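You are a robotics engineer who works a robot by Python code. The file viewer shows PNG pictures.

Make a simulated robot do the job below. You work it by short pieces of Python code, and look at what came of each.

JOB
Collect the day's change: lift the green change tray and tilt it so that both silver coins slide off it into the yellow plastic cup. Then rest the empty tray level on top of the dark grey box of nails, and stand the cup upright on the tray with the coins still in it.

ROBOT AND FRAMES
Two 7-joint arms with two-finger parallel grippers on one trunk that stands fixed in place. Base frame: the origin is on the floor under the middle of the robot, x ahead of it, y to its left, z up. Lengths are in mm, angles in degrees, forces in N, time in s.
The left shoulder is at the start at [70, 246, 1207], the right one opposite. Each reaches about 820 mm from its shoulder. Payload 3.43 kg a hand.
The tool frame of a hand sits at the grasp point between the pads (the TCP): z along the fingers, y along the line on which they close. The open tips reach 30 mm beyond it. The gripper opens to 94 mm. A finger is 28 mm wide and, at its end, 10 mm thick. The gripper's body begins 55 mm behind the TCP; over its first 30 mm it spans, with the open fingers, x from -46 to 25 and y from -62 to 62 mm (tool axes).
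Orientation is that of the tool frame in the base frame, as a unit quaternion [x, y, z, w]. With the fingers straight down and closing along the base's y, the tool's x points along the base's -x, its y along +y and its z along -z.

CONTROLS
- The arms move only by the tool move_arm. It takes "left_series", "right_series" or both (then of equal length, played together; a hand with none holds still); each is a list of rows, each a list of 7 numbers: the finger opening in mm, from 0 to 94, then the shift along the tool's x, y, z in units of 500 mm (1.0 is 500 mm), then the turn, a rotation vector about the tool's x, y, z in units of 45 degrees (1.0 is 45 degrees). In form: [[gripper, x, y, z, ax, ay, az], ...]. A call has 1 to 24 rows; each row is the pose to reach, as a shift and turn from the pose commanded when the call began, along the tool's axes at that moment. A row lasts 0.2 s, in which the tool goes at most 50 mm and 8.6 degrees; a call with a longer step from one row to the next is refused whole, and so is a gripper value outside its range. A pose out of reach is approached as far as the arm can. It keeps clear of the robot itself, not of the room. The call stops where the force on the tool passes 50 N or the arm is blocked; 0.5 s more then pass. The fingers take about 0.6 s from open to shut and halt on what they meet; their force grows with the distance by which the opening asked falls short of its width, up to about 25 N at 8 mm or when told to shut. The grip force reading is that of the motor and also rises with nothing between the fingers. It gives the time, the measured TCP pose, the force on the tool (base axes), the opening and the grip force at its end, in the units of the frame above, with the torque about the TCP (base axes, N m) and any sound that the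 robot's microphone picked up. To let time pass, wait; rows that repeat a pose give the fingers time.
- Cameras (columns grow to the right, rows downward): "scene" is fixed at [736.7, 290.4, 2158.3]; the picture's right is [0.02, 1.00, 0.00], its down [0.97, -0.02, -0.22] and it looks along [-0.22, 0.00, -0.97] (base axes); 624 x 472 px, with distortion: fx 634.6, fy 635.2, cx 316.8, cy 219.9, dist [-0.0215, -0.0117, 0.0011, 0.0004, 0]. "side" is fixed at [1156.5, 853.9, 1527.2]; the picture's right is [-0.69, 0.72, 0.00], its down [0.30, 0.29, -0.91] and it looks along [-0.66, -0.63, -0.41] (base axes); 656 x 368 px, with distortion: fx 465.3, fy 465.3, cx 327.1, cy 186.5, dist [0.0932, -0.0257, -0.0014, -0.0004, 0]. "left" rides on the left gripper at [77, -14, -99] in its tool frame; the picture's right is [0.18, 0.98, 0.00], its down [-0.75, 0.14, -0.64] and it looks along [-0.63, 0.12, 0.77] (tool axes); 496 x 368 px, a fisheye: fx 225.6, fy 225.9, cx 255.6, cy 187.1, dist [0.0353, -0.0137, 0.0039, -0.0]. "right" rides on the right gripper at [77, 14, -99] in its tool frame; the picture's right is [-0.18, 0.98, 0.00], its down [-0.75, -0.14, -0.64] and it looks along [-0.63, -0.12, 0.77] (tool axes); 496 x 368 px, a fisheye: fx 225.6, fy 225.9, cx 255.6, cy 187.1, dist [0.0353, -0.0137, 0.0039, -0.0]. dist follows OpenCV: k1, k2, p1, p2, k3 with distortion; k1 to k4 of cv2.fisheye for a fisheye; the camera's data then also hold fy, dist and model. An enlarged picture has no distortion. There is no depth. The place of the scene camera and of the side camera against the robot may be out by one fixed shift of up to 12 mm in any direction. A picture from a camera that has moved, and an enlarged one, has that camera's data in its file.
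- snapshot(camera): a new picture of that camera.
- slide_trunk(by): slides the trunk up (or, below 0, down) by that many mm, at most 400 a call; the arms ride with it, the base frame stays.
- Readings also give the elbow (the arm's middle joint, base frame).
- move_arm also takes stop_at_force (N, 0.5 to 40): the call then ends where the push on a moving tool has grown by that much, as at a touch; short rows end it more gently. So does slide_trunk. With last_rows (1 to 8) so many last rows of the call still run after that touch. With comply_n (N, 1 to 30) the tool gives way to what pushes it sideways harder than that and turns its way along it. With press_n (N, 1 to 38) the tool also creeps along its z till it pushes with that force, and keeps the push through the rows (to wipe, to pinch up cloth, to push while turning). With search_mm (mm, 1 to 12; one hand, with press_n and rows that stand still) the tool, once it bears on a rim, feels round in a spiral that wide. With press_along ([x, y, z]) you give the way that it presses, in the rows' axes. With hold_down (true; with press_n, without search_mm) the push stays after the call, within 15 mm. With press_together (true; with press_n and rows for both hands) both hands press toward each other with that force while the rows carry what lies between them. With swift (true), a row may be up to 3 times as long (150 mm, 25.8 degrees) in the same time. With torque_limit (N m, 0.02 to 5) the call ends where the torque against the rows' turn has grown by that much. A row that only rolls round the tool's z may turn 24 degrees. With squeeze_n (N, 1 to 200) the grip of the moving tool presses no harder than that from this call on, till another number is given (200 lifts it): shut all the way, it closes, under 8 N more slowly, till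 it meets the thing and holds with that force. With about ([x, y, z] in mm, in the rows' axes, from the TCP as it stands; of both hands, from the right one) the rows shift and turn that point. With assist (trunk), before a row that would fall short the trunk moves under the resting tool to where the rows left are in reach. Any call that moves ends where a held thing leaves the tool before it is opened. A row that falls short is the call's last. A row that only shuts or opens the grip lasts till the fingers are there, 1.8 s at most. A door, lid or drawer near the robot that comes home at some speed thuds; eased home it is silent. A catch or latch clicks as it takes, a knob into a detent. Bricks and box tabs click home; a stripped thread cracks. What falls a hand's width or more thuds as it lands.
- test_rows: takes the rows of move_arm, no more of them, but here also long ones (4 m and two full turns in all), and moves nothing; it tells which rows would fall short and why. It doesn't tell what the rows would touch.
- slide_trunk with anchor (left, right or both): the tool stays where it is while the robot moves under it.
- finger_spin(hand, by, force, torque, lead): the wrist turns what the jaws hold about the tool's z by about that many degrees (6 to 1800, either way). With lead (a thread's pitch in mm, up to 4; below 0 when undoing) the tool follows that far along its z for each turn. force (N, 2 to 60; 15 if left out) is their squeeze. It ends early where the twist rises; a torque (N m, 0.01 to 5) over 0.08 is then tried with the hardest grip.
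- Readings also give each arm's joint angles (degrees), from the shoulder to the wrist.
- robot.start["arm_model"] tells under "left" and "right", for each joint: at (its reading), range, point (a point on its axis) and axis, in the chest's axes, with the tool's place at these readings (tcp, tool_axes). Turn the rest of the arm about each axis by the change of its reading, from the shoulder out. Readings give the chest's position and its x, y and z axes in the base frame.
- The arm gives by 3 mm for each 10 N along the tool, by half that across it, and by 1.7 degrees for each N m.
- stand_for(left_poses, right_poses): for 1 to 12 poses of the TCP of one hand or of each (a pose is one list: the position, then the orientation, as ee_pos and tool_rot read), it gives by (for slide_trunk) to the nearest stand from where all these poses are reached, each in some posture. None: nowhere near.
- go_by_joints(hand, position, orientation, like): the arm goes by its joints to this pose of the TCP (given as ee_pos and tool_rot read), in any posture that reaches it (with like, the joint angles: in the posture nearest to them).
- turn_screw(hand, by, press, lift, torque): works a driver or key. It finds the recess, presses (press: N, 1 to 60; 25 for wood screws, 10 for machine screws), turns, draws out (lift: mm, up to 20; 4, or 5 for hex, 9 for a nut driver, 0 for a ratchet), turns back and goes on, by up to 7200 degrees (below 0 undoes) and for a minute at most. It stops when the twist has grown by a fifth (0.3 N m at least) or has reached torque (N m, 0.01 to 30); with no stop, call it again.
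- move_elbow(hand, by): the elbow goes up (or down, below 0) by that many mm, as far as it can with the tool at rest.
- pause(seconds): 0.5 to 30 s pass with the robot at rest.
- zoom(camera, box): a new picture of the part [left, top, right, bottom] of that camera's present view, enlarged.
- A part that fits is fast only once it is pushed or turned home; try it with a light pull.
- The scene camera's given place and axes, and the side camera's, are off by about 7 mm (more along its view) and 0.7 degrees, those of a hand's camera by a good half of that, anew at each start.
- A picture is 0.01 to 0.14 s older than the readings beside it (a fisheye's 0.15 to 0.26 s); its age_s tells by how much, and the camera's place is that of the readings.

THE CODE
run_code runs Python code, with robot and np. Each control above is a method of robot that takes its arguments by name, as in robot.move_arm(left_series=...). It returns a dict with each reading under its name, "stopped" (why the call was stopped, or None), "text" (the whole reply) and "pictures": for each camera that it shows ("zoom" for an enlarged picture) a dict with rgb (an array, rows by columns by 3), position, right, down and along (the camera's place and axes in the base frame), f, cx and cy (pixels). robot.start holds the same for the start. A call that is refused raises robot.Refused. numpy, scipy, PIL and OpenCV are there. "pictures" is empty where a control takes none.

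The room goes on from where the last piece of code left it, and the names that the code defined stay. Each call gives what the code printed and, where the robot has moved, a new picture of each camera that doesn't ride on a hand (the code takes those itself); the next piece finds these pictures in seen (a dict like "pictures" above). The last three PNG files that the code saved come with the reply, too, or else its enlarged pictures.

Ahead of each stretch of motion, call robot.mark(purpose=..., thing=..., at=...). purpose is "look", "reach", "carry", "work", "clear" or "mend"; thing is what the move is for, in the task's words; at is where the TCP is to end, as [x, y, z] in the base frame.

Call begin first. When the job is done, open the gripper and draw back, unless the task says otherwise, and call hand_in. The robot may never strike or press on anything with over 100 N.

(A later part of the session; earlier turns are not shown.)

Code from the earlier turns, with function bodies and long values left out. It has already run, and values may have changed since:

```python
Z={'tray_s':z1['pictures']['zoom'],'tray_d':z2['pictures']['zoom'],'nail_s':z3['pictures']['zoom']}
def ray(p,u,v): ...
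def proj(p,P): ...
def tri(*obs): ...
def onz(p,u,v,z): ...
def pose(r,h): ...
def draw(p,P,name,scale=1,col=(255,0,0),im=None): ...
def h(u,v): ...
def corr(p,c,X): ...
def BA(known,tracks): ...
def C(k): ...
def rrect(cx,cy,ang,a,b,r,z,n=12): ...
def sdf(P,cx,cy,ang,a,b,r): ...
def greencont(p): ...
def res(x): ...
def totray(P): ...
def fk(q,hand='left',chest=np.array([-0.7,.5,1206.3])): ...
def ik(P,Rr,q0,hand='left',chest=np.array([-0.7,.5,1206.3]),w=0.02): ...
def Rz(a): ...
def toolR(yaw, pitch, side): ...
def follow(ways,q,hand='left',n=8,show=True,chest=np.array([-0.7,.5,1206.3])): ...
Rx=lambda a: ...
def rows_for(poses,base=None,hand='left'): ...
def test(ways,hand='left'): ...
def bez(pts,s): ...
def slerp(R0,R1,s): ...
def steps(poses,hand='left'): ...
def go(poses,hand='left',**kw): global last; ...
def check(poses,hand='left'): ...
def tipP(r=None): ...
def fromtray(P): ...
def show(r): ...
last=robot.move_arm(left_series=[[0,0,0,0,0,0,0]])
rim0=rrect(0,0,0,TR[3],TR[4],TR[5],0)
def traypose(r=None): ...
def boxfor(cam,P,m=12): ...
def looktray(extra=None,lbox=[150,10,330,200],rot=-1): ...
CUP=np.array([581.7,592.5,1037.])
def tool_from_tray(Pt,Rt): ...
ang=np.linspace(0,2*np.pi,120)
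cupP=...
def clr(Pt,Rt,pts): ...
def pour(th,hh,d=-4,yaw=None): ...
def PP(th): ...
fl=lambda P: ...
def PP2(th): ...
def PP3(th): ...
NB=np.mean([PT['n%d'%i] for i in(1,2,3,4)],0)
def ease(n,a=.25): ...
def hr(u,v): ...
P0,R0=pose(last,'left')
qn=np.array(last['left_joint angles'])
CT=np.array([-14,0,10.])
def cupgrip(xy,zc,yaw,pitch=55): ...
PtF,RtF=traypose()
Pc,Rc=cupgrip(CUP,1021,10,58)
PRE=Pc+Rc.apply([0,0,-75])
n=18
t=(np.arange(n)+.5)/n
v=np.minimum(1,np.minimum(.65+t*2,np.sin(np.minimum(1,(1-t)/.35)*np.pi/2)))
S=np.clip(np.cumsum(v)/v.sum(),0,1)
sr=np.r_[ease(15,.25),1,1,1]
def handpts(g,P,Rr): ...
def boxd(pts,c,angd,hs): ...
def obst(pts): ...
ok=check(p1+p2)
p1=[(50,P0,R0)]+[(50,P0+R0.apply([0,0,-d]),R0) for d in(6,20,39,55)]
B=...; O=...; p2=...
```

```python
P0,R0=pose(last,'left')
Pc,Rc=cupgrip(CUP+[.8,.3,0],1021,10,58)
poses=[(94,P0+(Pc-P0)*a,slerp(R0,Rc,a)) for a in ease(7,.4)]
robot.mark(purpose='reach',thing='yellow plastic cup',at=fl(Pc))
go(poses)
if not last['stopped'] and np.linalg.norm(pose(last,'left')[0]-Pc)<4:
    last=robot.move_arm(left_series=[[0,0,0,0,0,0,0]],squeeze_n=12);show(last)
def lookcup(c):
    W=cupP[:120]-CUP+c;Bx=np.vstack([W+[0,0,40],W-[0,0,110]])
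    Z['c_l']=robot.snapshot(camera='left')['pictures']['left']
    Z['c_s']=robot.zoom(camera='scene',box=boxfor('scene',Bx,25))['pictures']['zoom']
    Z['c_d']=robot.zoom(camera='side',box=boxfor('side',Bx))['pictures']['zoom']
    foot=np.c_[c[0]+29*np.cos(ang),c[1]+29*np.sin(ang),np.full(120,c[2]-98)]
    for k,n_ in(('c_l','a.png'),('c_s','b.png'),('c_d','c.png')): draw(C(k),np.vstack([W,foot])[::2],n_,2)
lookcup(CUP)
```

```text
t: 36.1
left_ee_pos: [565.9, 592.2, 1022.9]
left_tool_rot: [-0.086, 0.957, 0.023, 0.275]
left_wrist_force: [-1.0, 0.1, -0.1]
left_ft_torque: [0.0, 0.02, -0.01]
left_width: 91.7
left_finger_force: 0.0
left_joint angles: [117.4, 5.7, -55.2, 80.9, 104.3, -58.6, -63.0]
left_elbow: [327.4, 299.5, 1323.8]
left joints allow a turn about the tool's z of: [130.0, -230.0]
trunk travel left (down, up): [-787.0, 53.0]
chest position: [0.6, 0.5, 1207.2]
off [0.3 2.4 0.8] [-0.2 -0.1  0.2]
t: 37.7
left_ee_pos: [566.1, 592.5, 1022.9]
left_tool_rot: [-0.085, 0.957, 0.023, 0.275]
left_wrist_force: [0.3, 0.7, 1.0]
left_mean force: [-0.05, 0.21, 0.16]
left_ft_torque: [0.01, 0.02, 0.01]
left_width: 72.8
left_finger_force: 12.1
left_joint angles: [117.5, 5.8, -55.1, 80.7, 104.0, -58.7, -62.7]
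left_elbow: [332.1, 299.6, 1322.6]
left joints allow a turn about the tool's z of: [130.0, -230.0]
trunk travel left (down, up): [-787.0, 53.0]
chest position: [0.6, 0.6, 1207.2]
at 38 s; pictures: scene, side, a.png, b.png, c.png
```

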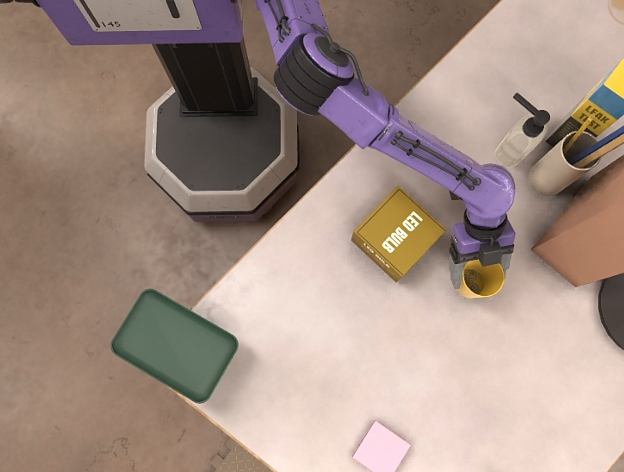

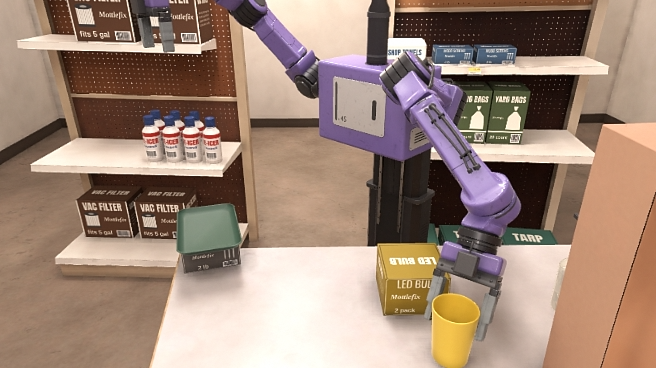

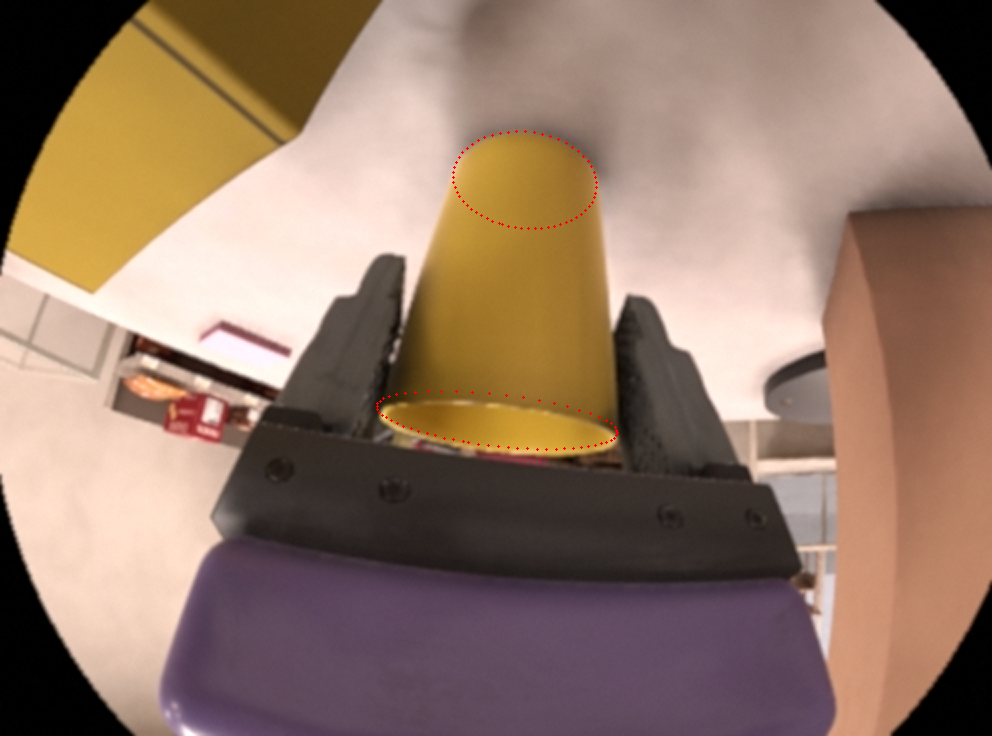

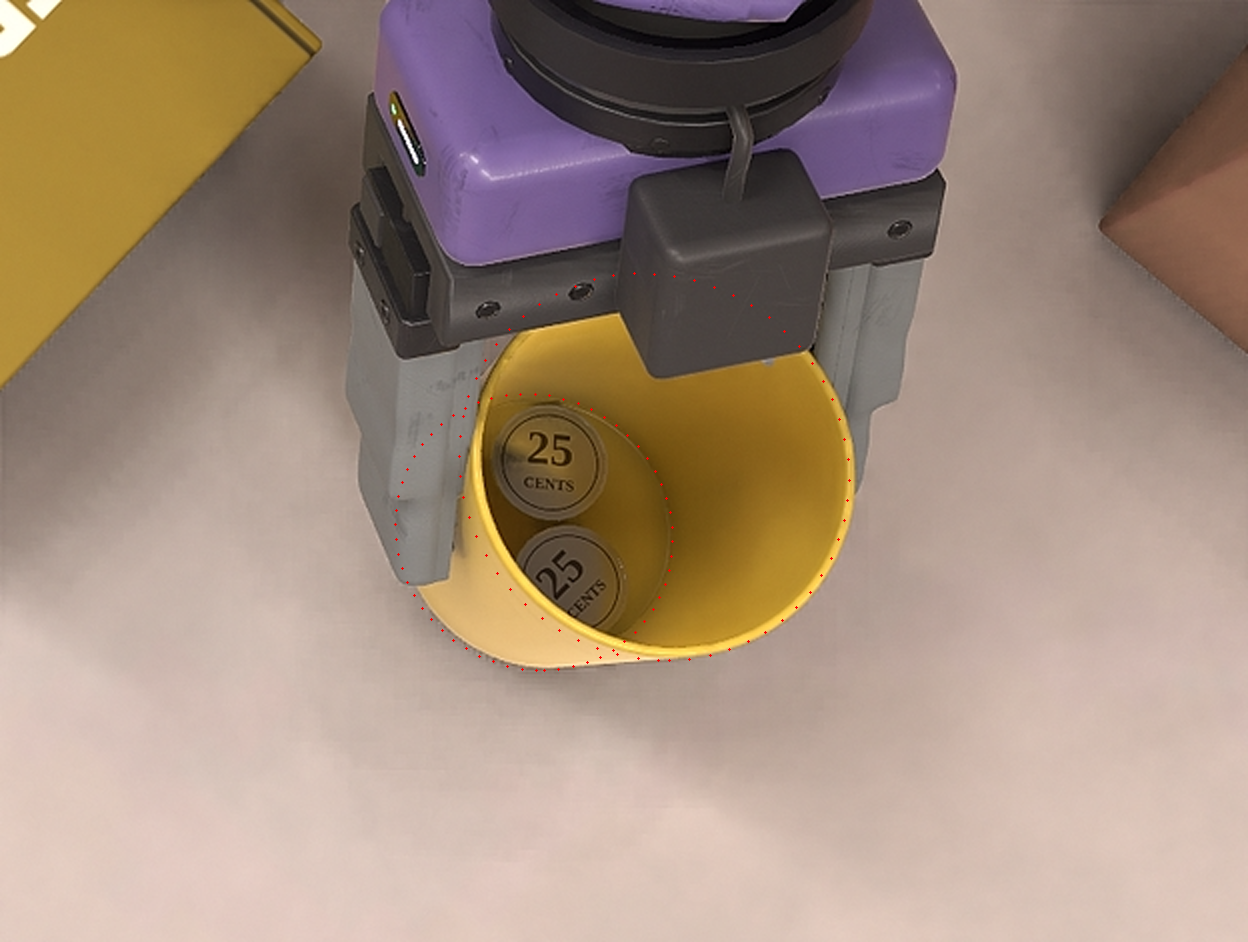

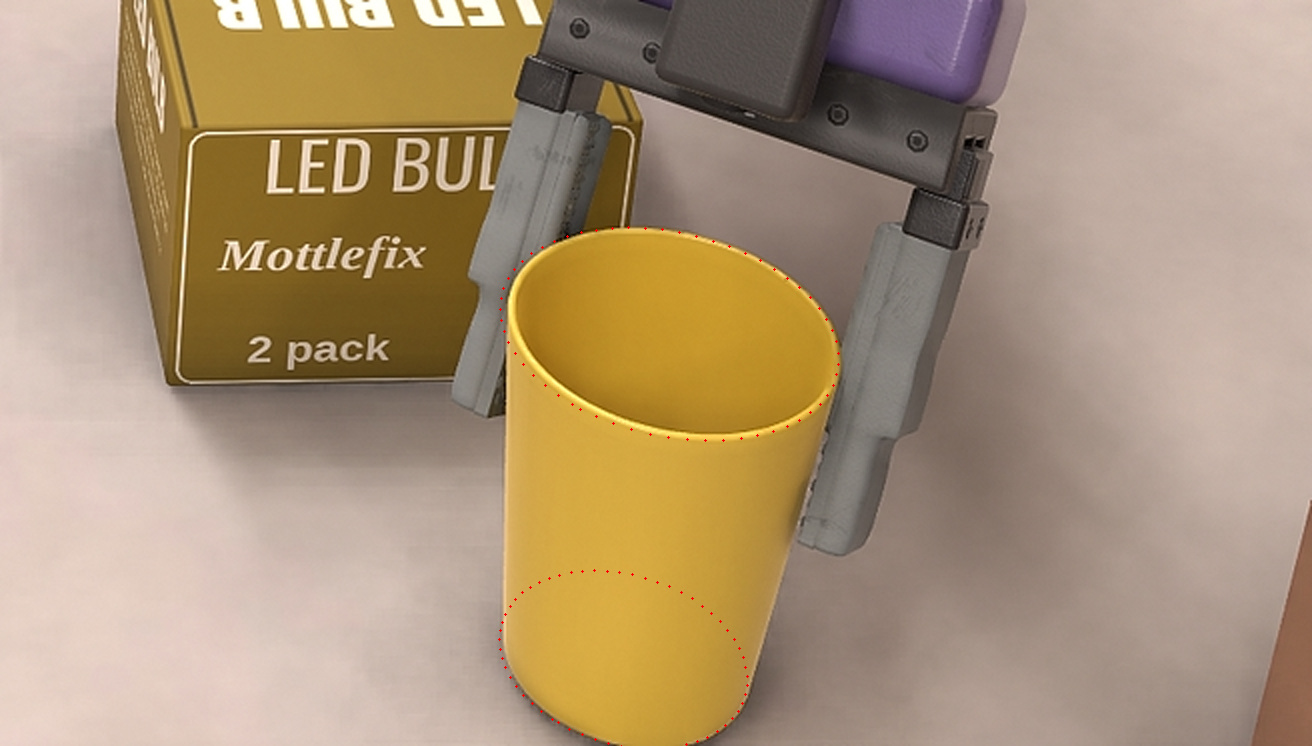

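```python
P0,R0=pose(last,'left')
CinT=R0.inv().apply(CUP+[0,.8,0]-P0);upT=R0.inv().apply([0,0,1.])
Rp=Rz(-52)*R0;CF=np.array([NB[0],NB[1]+1,1037+71.5]);Pp=CF-Rp.apply(CinT);P1=Pp+[0,0,22]
poses=[(0,bez([P0,P0+[15,0,200],P1+[0,110,55],P1],a),Rz(-52*(3*a*a-2*a**3))*R0) for a in ease(24,.35)]
cupS=np.vstack([np.c_[r*np.cos(ang),r*np.sin(ang),np.full(120,z)] for r,z in[(37.5,0),(35,-33),(32,-66),(29,-98)]])
O=np.array([obst(np.vstack([handpts(73,p,r),p+r.apply(CinT)+cupS]))[:3] for g,p,r in poses]);print(O.T)
if check(poses) and O.min()>=8:
    robot.mark(purpose='carry',thing='yellow plastic cup',at=fl(Pp))
    go(poses)
    P,Rr=pose(last,'left');lookcup(P+Rr.apply(CinT))
```

```text
[[381 382 383 381 374 360 341 318 289 255 218 180 141 103  70  50  43  36
   28  22  16  12   9   8]
 [ 36  44  51  57  63  58  49  43  43  51  70  97 128 159 173 184 199 214
  228 240 249 255 258 259]
 [ 65  66  68  74  84  97 117 140 166 197 231 260 290 322 356 389 422 451
  476 495 510 519 525 526]]
(np.float64(41.2), np.float64(4.3)) every row is in reach
t: 43.0
left_ee_pos: [680.4, 62.5, 1115.0]
left_tool_rot: [0.344, 0.897, -0.101, 0.259]
left_wrist_force: [0.1, 0.3, -0.2]
left_ft_torque: [0.0, 0.02, 0.02]
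left_width: 72.8
left_finger_force: 12.0
left_joint angles: [135.0, -13.3, 2.6, 68.2, 47.6, -48.4, -37.5]
left_elbow: [291.2, 177.5, 1385.8]
left joints allow a turn about the tool's z of: [190.0, -50.0]
trunk travel left (down, up): [-787.0, 53.0]
chest position: [0.7, 0.3, 1207.1]
off [ 0.1 -2.  -1.4] [-0.2 -0.2 -0.1]
at 43 s; pictures: scene, side, a.png, b.png, c.png
```

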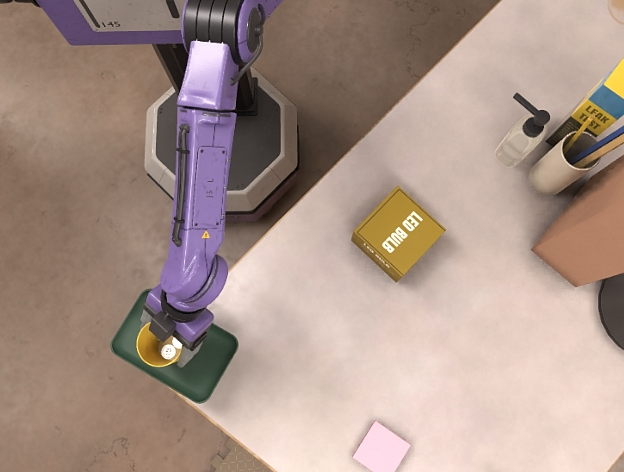

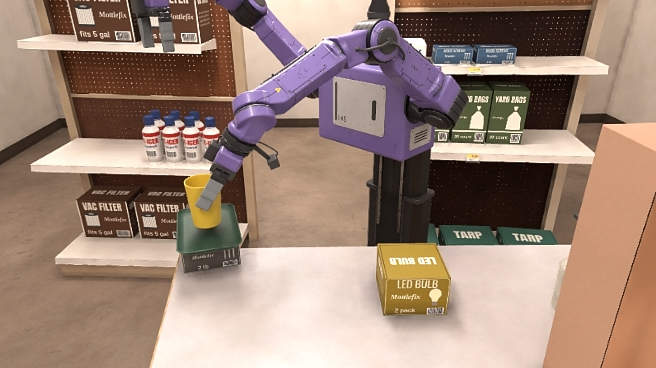

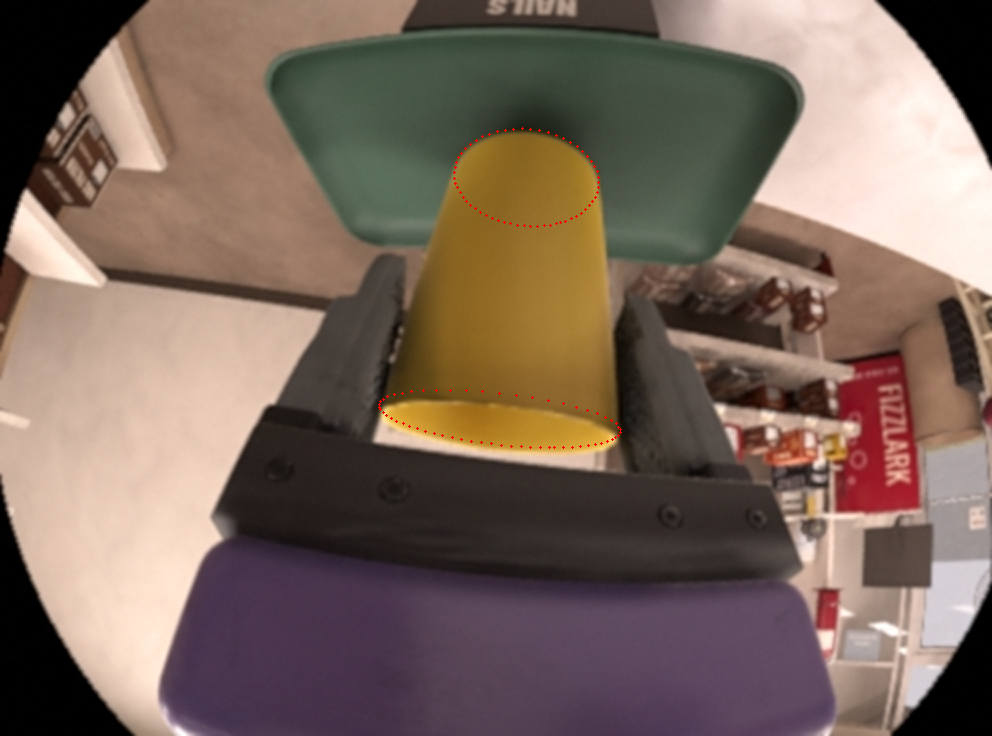

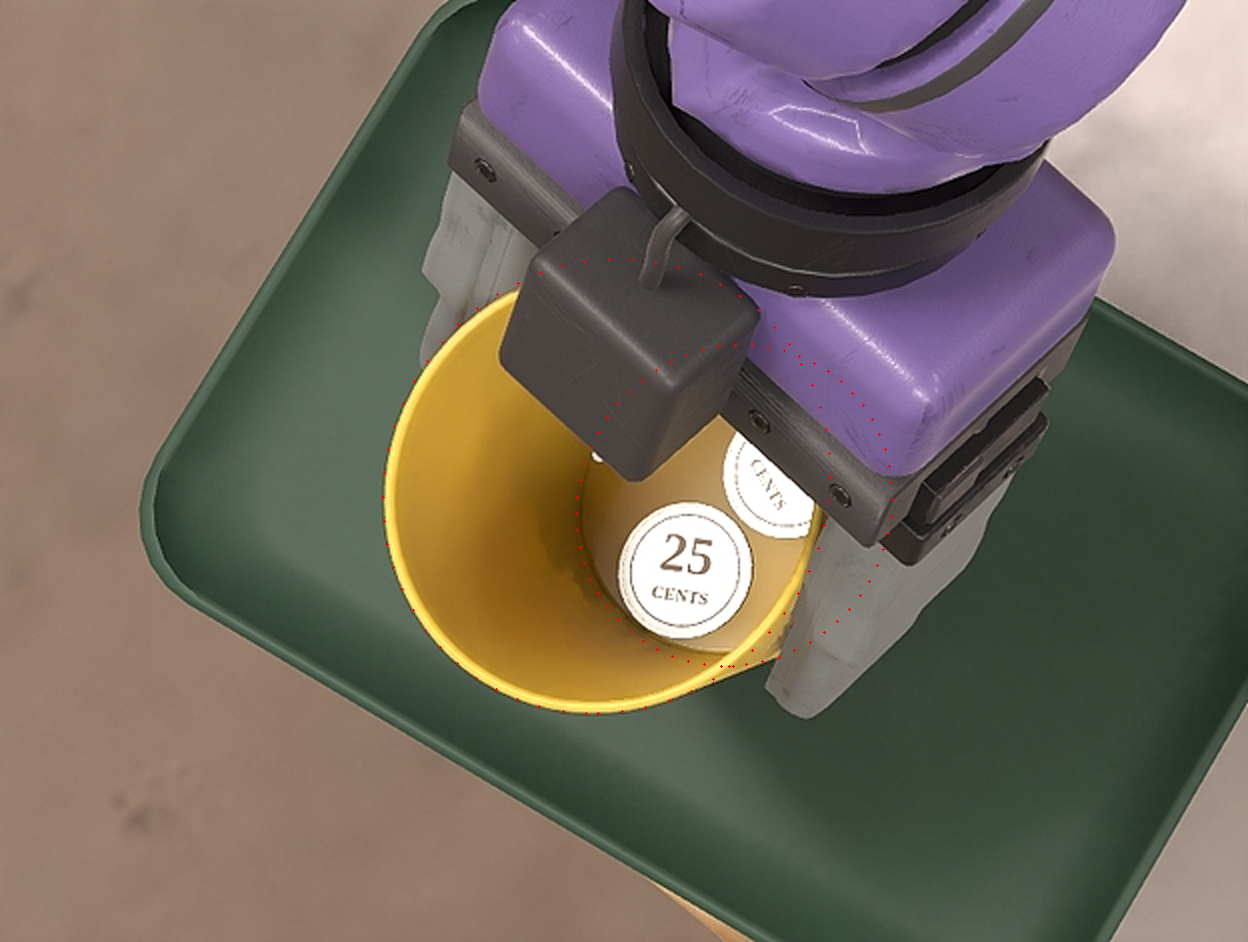

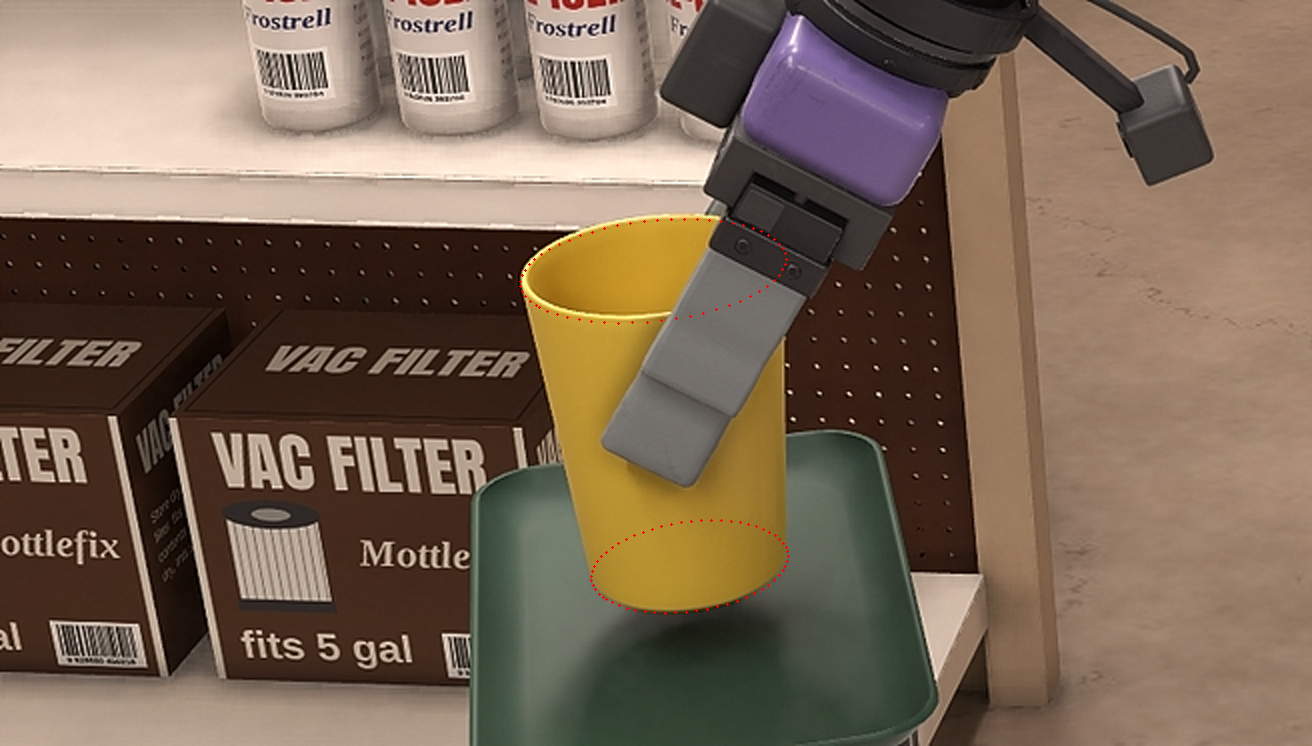

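```python
P0,R0=pose(last,'left')
poses=[(0,P0+np.array([0,0,-d]),R0) for d in(3,7.5,12,15.5,18,19.5,21,22.5,24,25.5)]
robot.mark(purpose='carry',thing='yellow plastic cup',at=fl(Pp))
go(poses,stop_at_force=2.0)
P,Rr=pose(last,'left');lookcup(P+Rr.apply(CinT))
```

```text
t: 45.1
left_ee_pos: [678.9, 62.8, 1096.5]
left_tool_rot: [0.344, 0.897, -0.101, 0.259]
left_wrist_force: [0.6, 1.0, 0.9]
left_ft_torque: [0.0, -0.03, -0.02]
left_width: 72.8
left_finger_force: 11.8
left_joint angles: [133.6, -13.0, 3.1, 69.1, 47.3, -45.6, -39.6]
left_elbow: [292.2, 176.6, 1379.6]
left joints allow a turn about the tool's z of: [190.0, -60.0]
trunk travel left (down, up): [-787.0, 53.0]
chest position: [0.5, 0.4, 1207.1]
stopped in row 8 (left hand): the force on the tool changed by as much as was asked; the commanded pose now lies on the row's line, as far along as the tool got
off [-1.5  0.3  7. ] [0. 0. 0.]
at 45 s; pictures: scene, side, a.png, b.png, c.png
```

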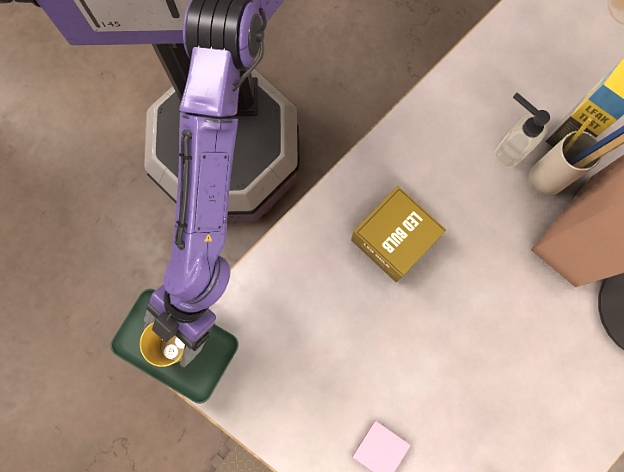

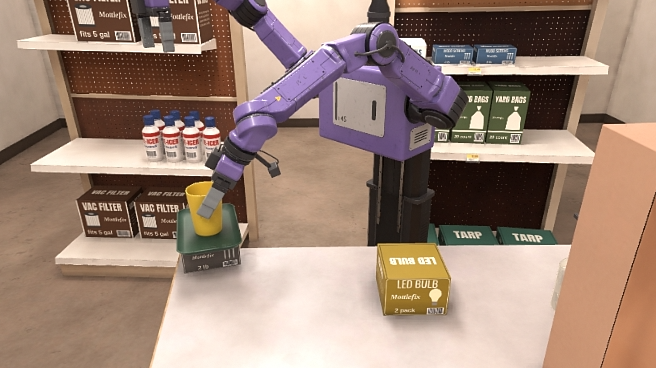

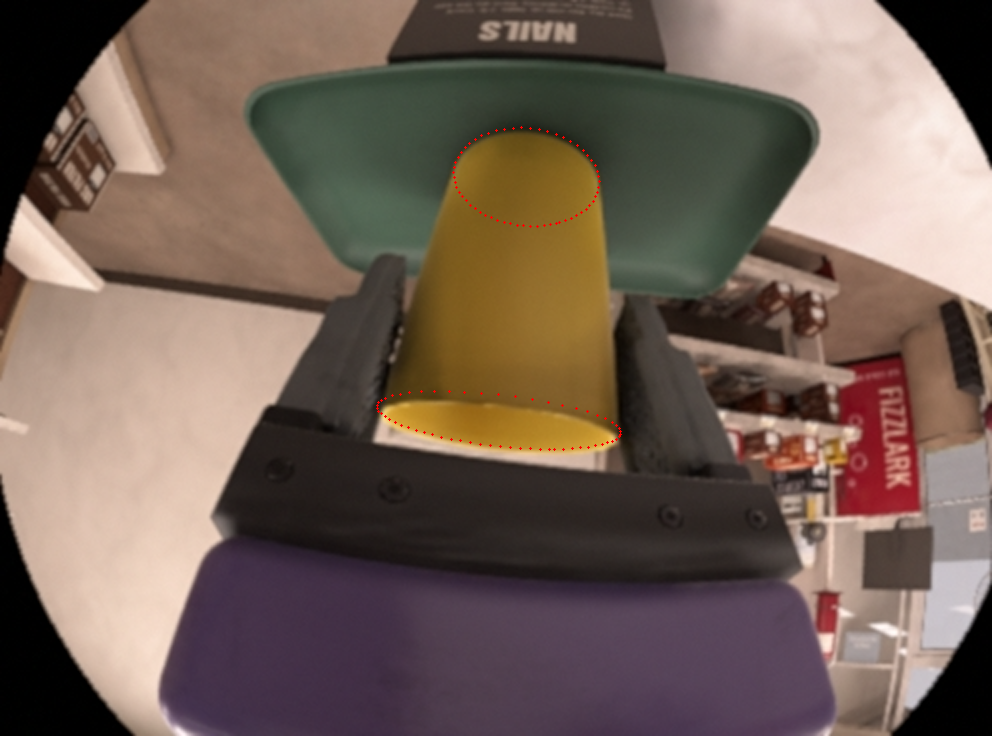

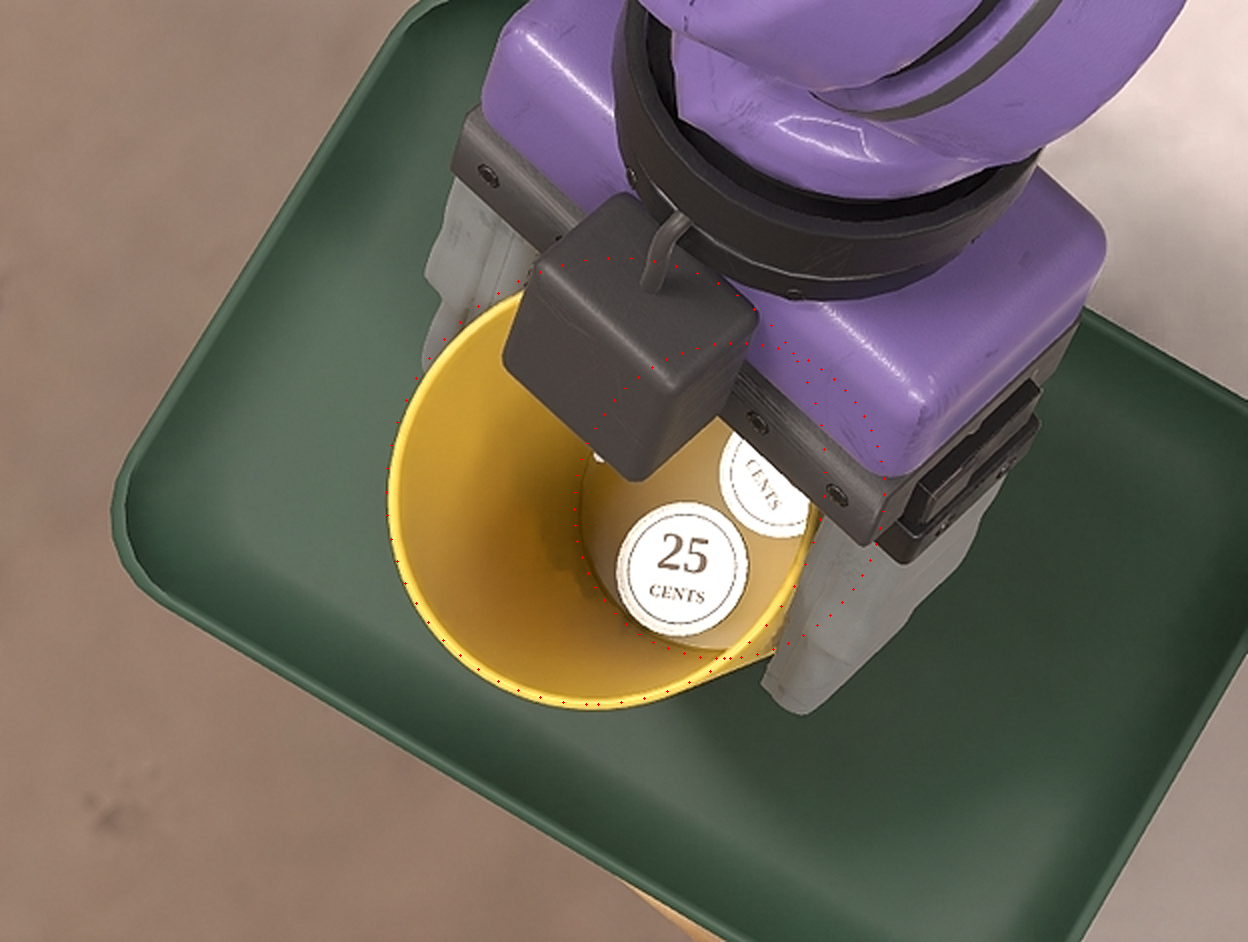

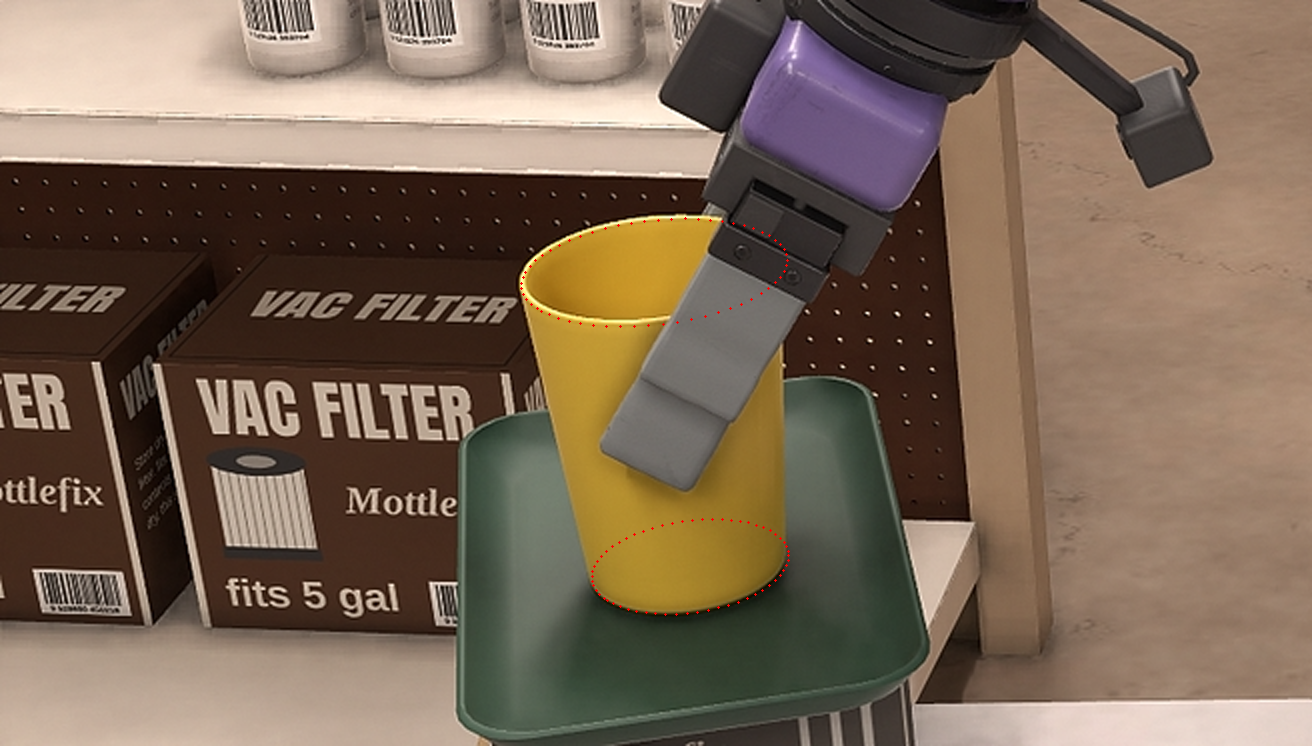

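```python
P0,R0=pose(last,'left')
poses=[(94,P0,R0)]+[(94,P0+R0.apply([0,0,-170*a]),R0) for a in ease(9,.4)]
if check(poses):
    robot.mark(purpose='clear',thing='yellow plastic cup',at=fl(poses[-1][1]))
    go(poses)
a=robot.zoom(camera='scene',box=[100,280,250,410])
b=robot.zoom(camera='side',box=[150,165,280,285])
c=robot.zoom(camera='right',box=[380,65,490,190])
```

```text
(np.float64(26.5), np.float64(0.0)) every row is in reach
t: 47.6
left_ee_pos: [613.5, 121.7, 1240.7]
left_tool_rot: [0.344, 0.897, -0.101, 0.259]
left_wrist_force: [-0.1, 0.2, -0.9]
left_ft_torque: [-0.03, 0.01, -0.02]
left_width: 93.5
left_finger_force: 0.0
left_joint angles: [157.5, -6.6, 2.3, 82.6, 46.9, -59.9, -34.5]
left_elbow: [205.8, 212.1, 1461.2]
left joints allow a turn about the tool's z of: [200.0, -110.0]
trunk travel left (down, up): [-787.0, 53.0]
chest position: [0.7, 0.4, 1206.4]
off [ 1.8 -2.2  0.5] [0. 0. 0.]
at 48 s; pictures: scene, side, 116_zoom.png, 117_zoom.png, 118_zoom.png
```

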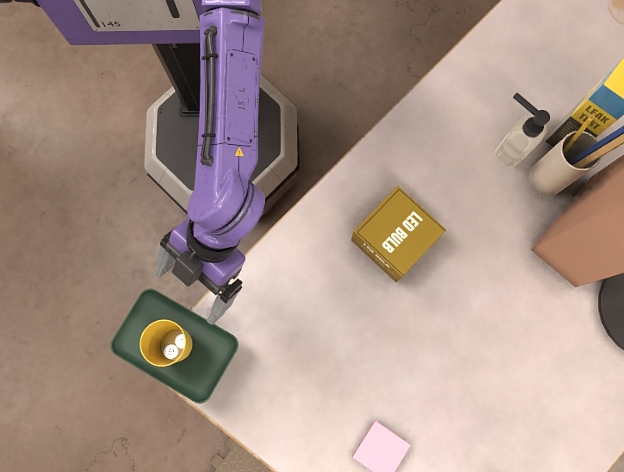

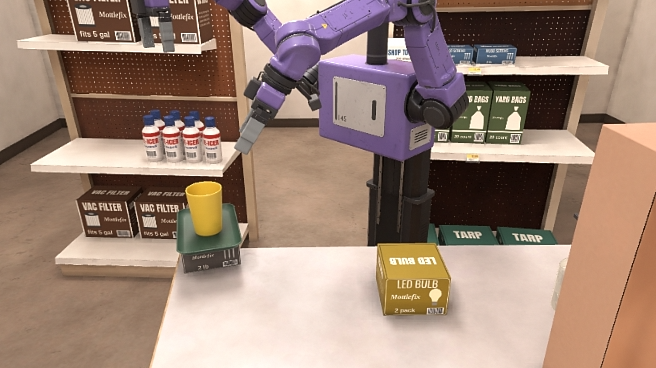

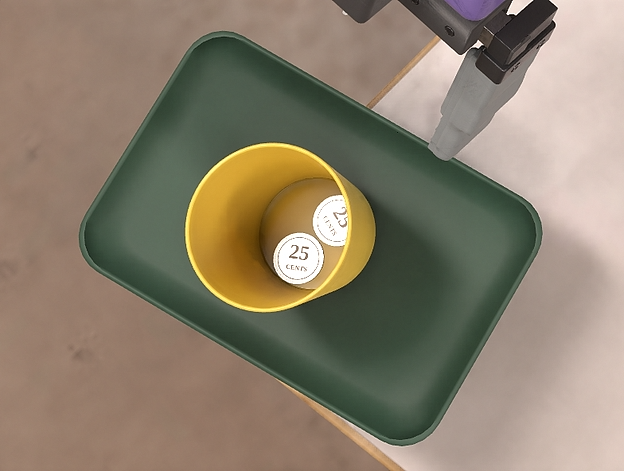

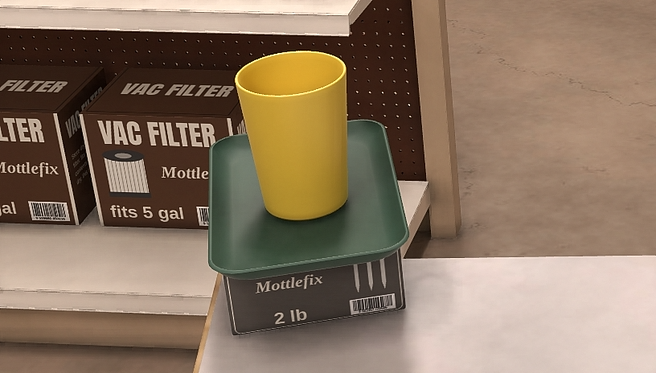

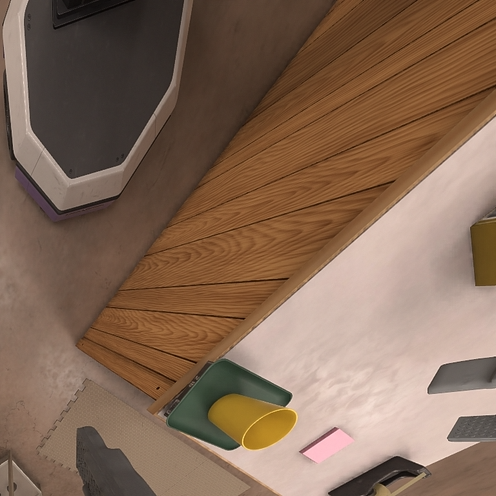

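Request:
hand_in()

```text
Handed in.
```

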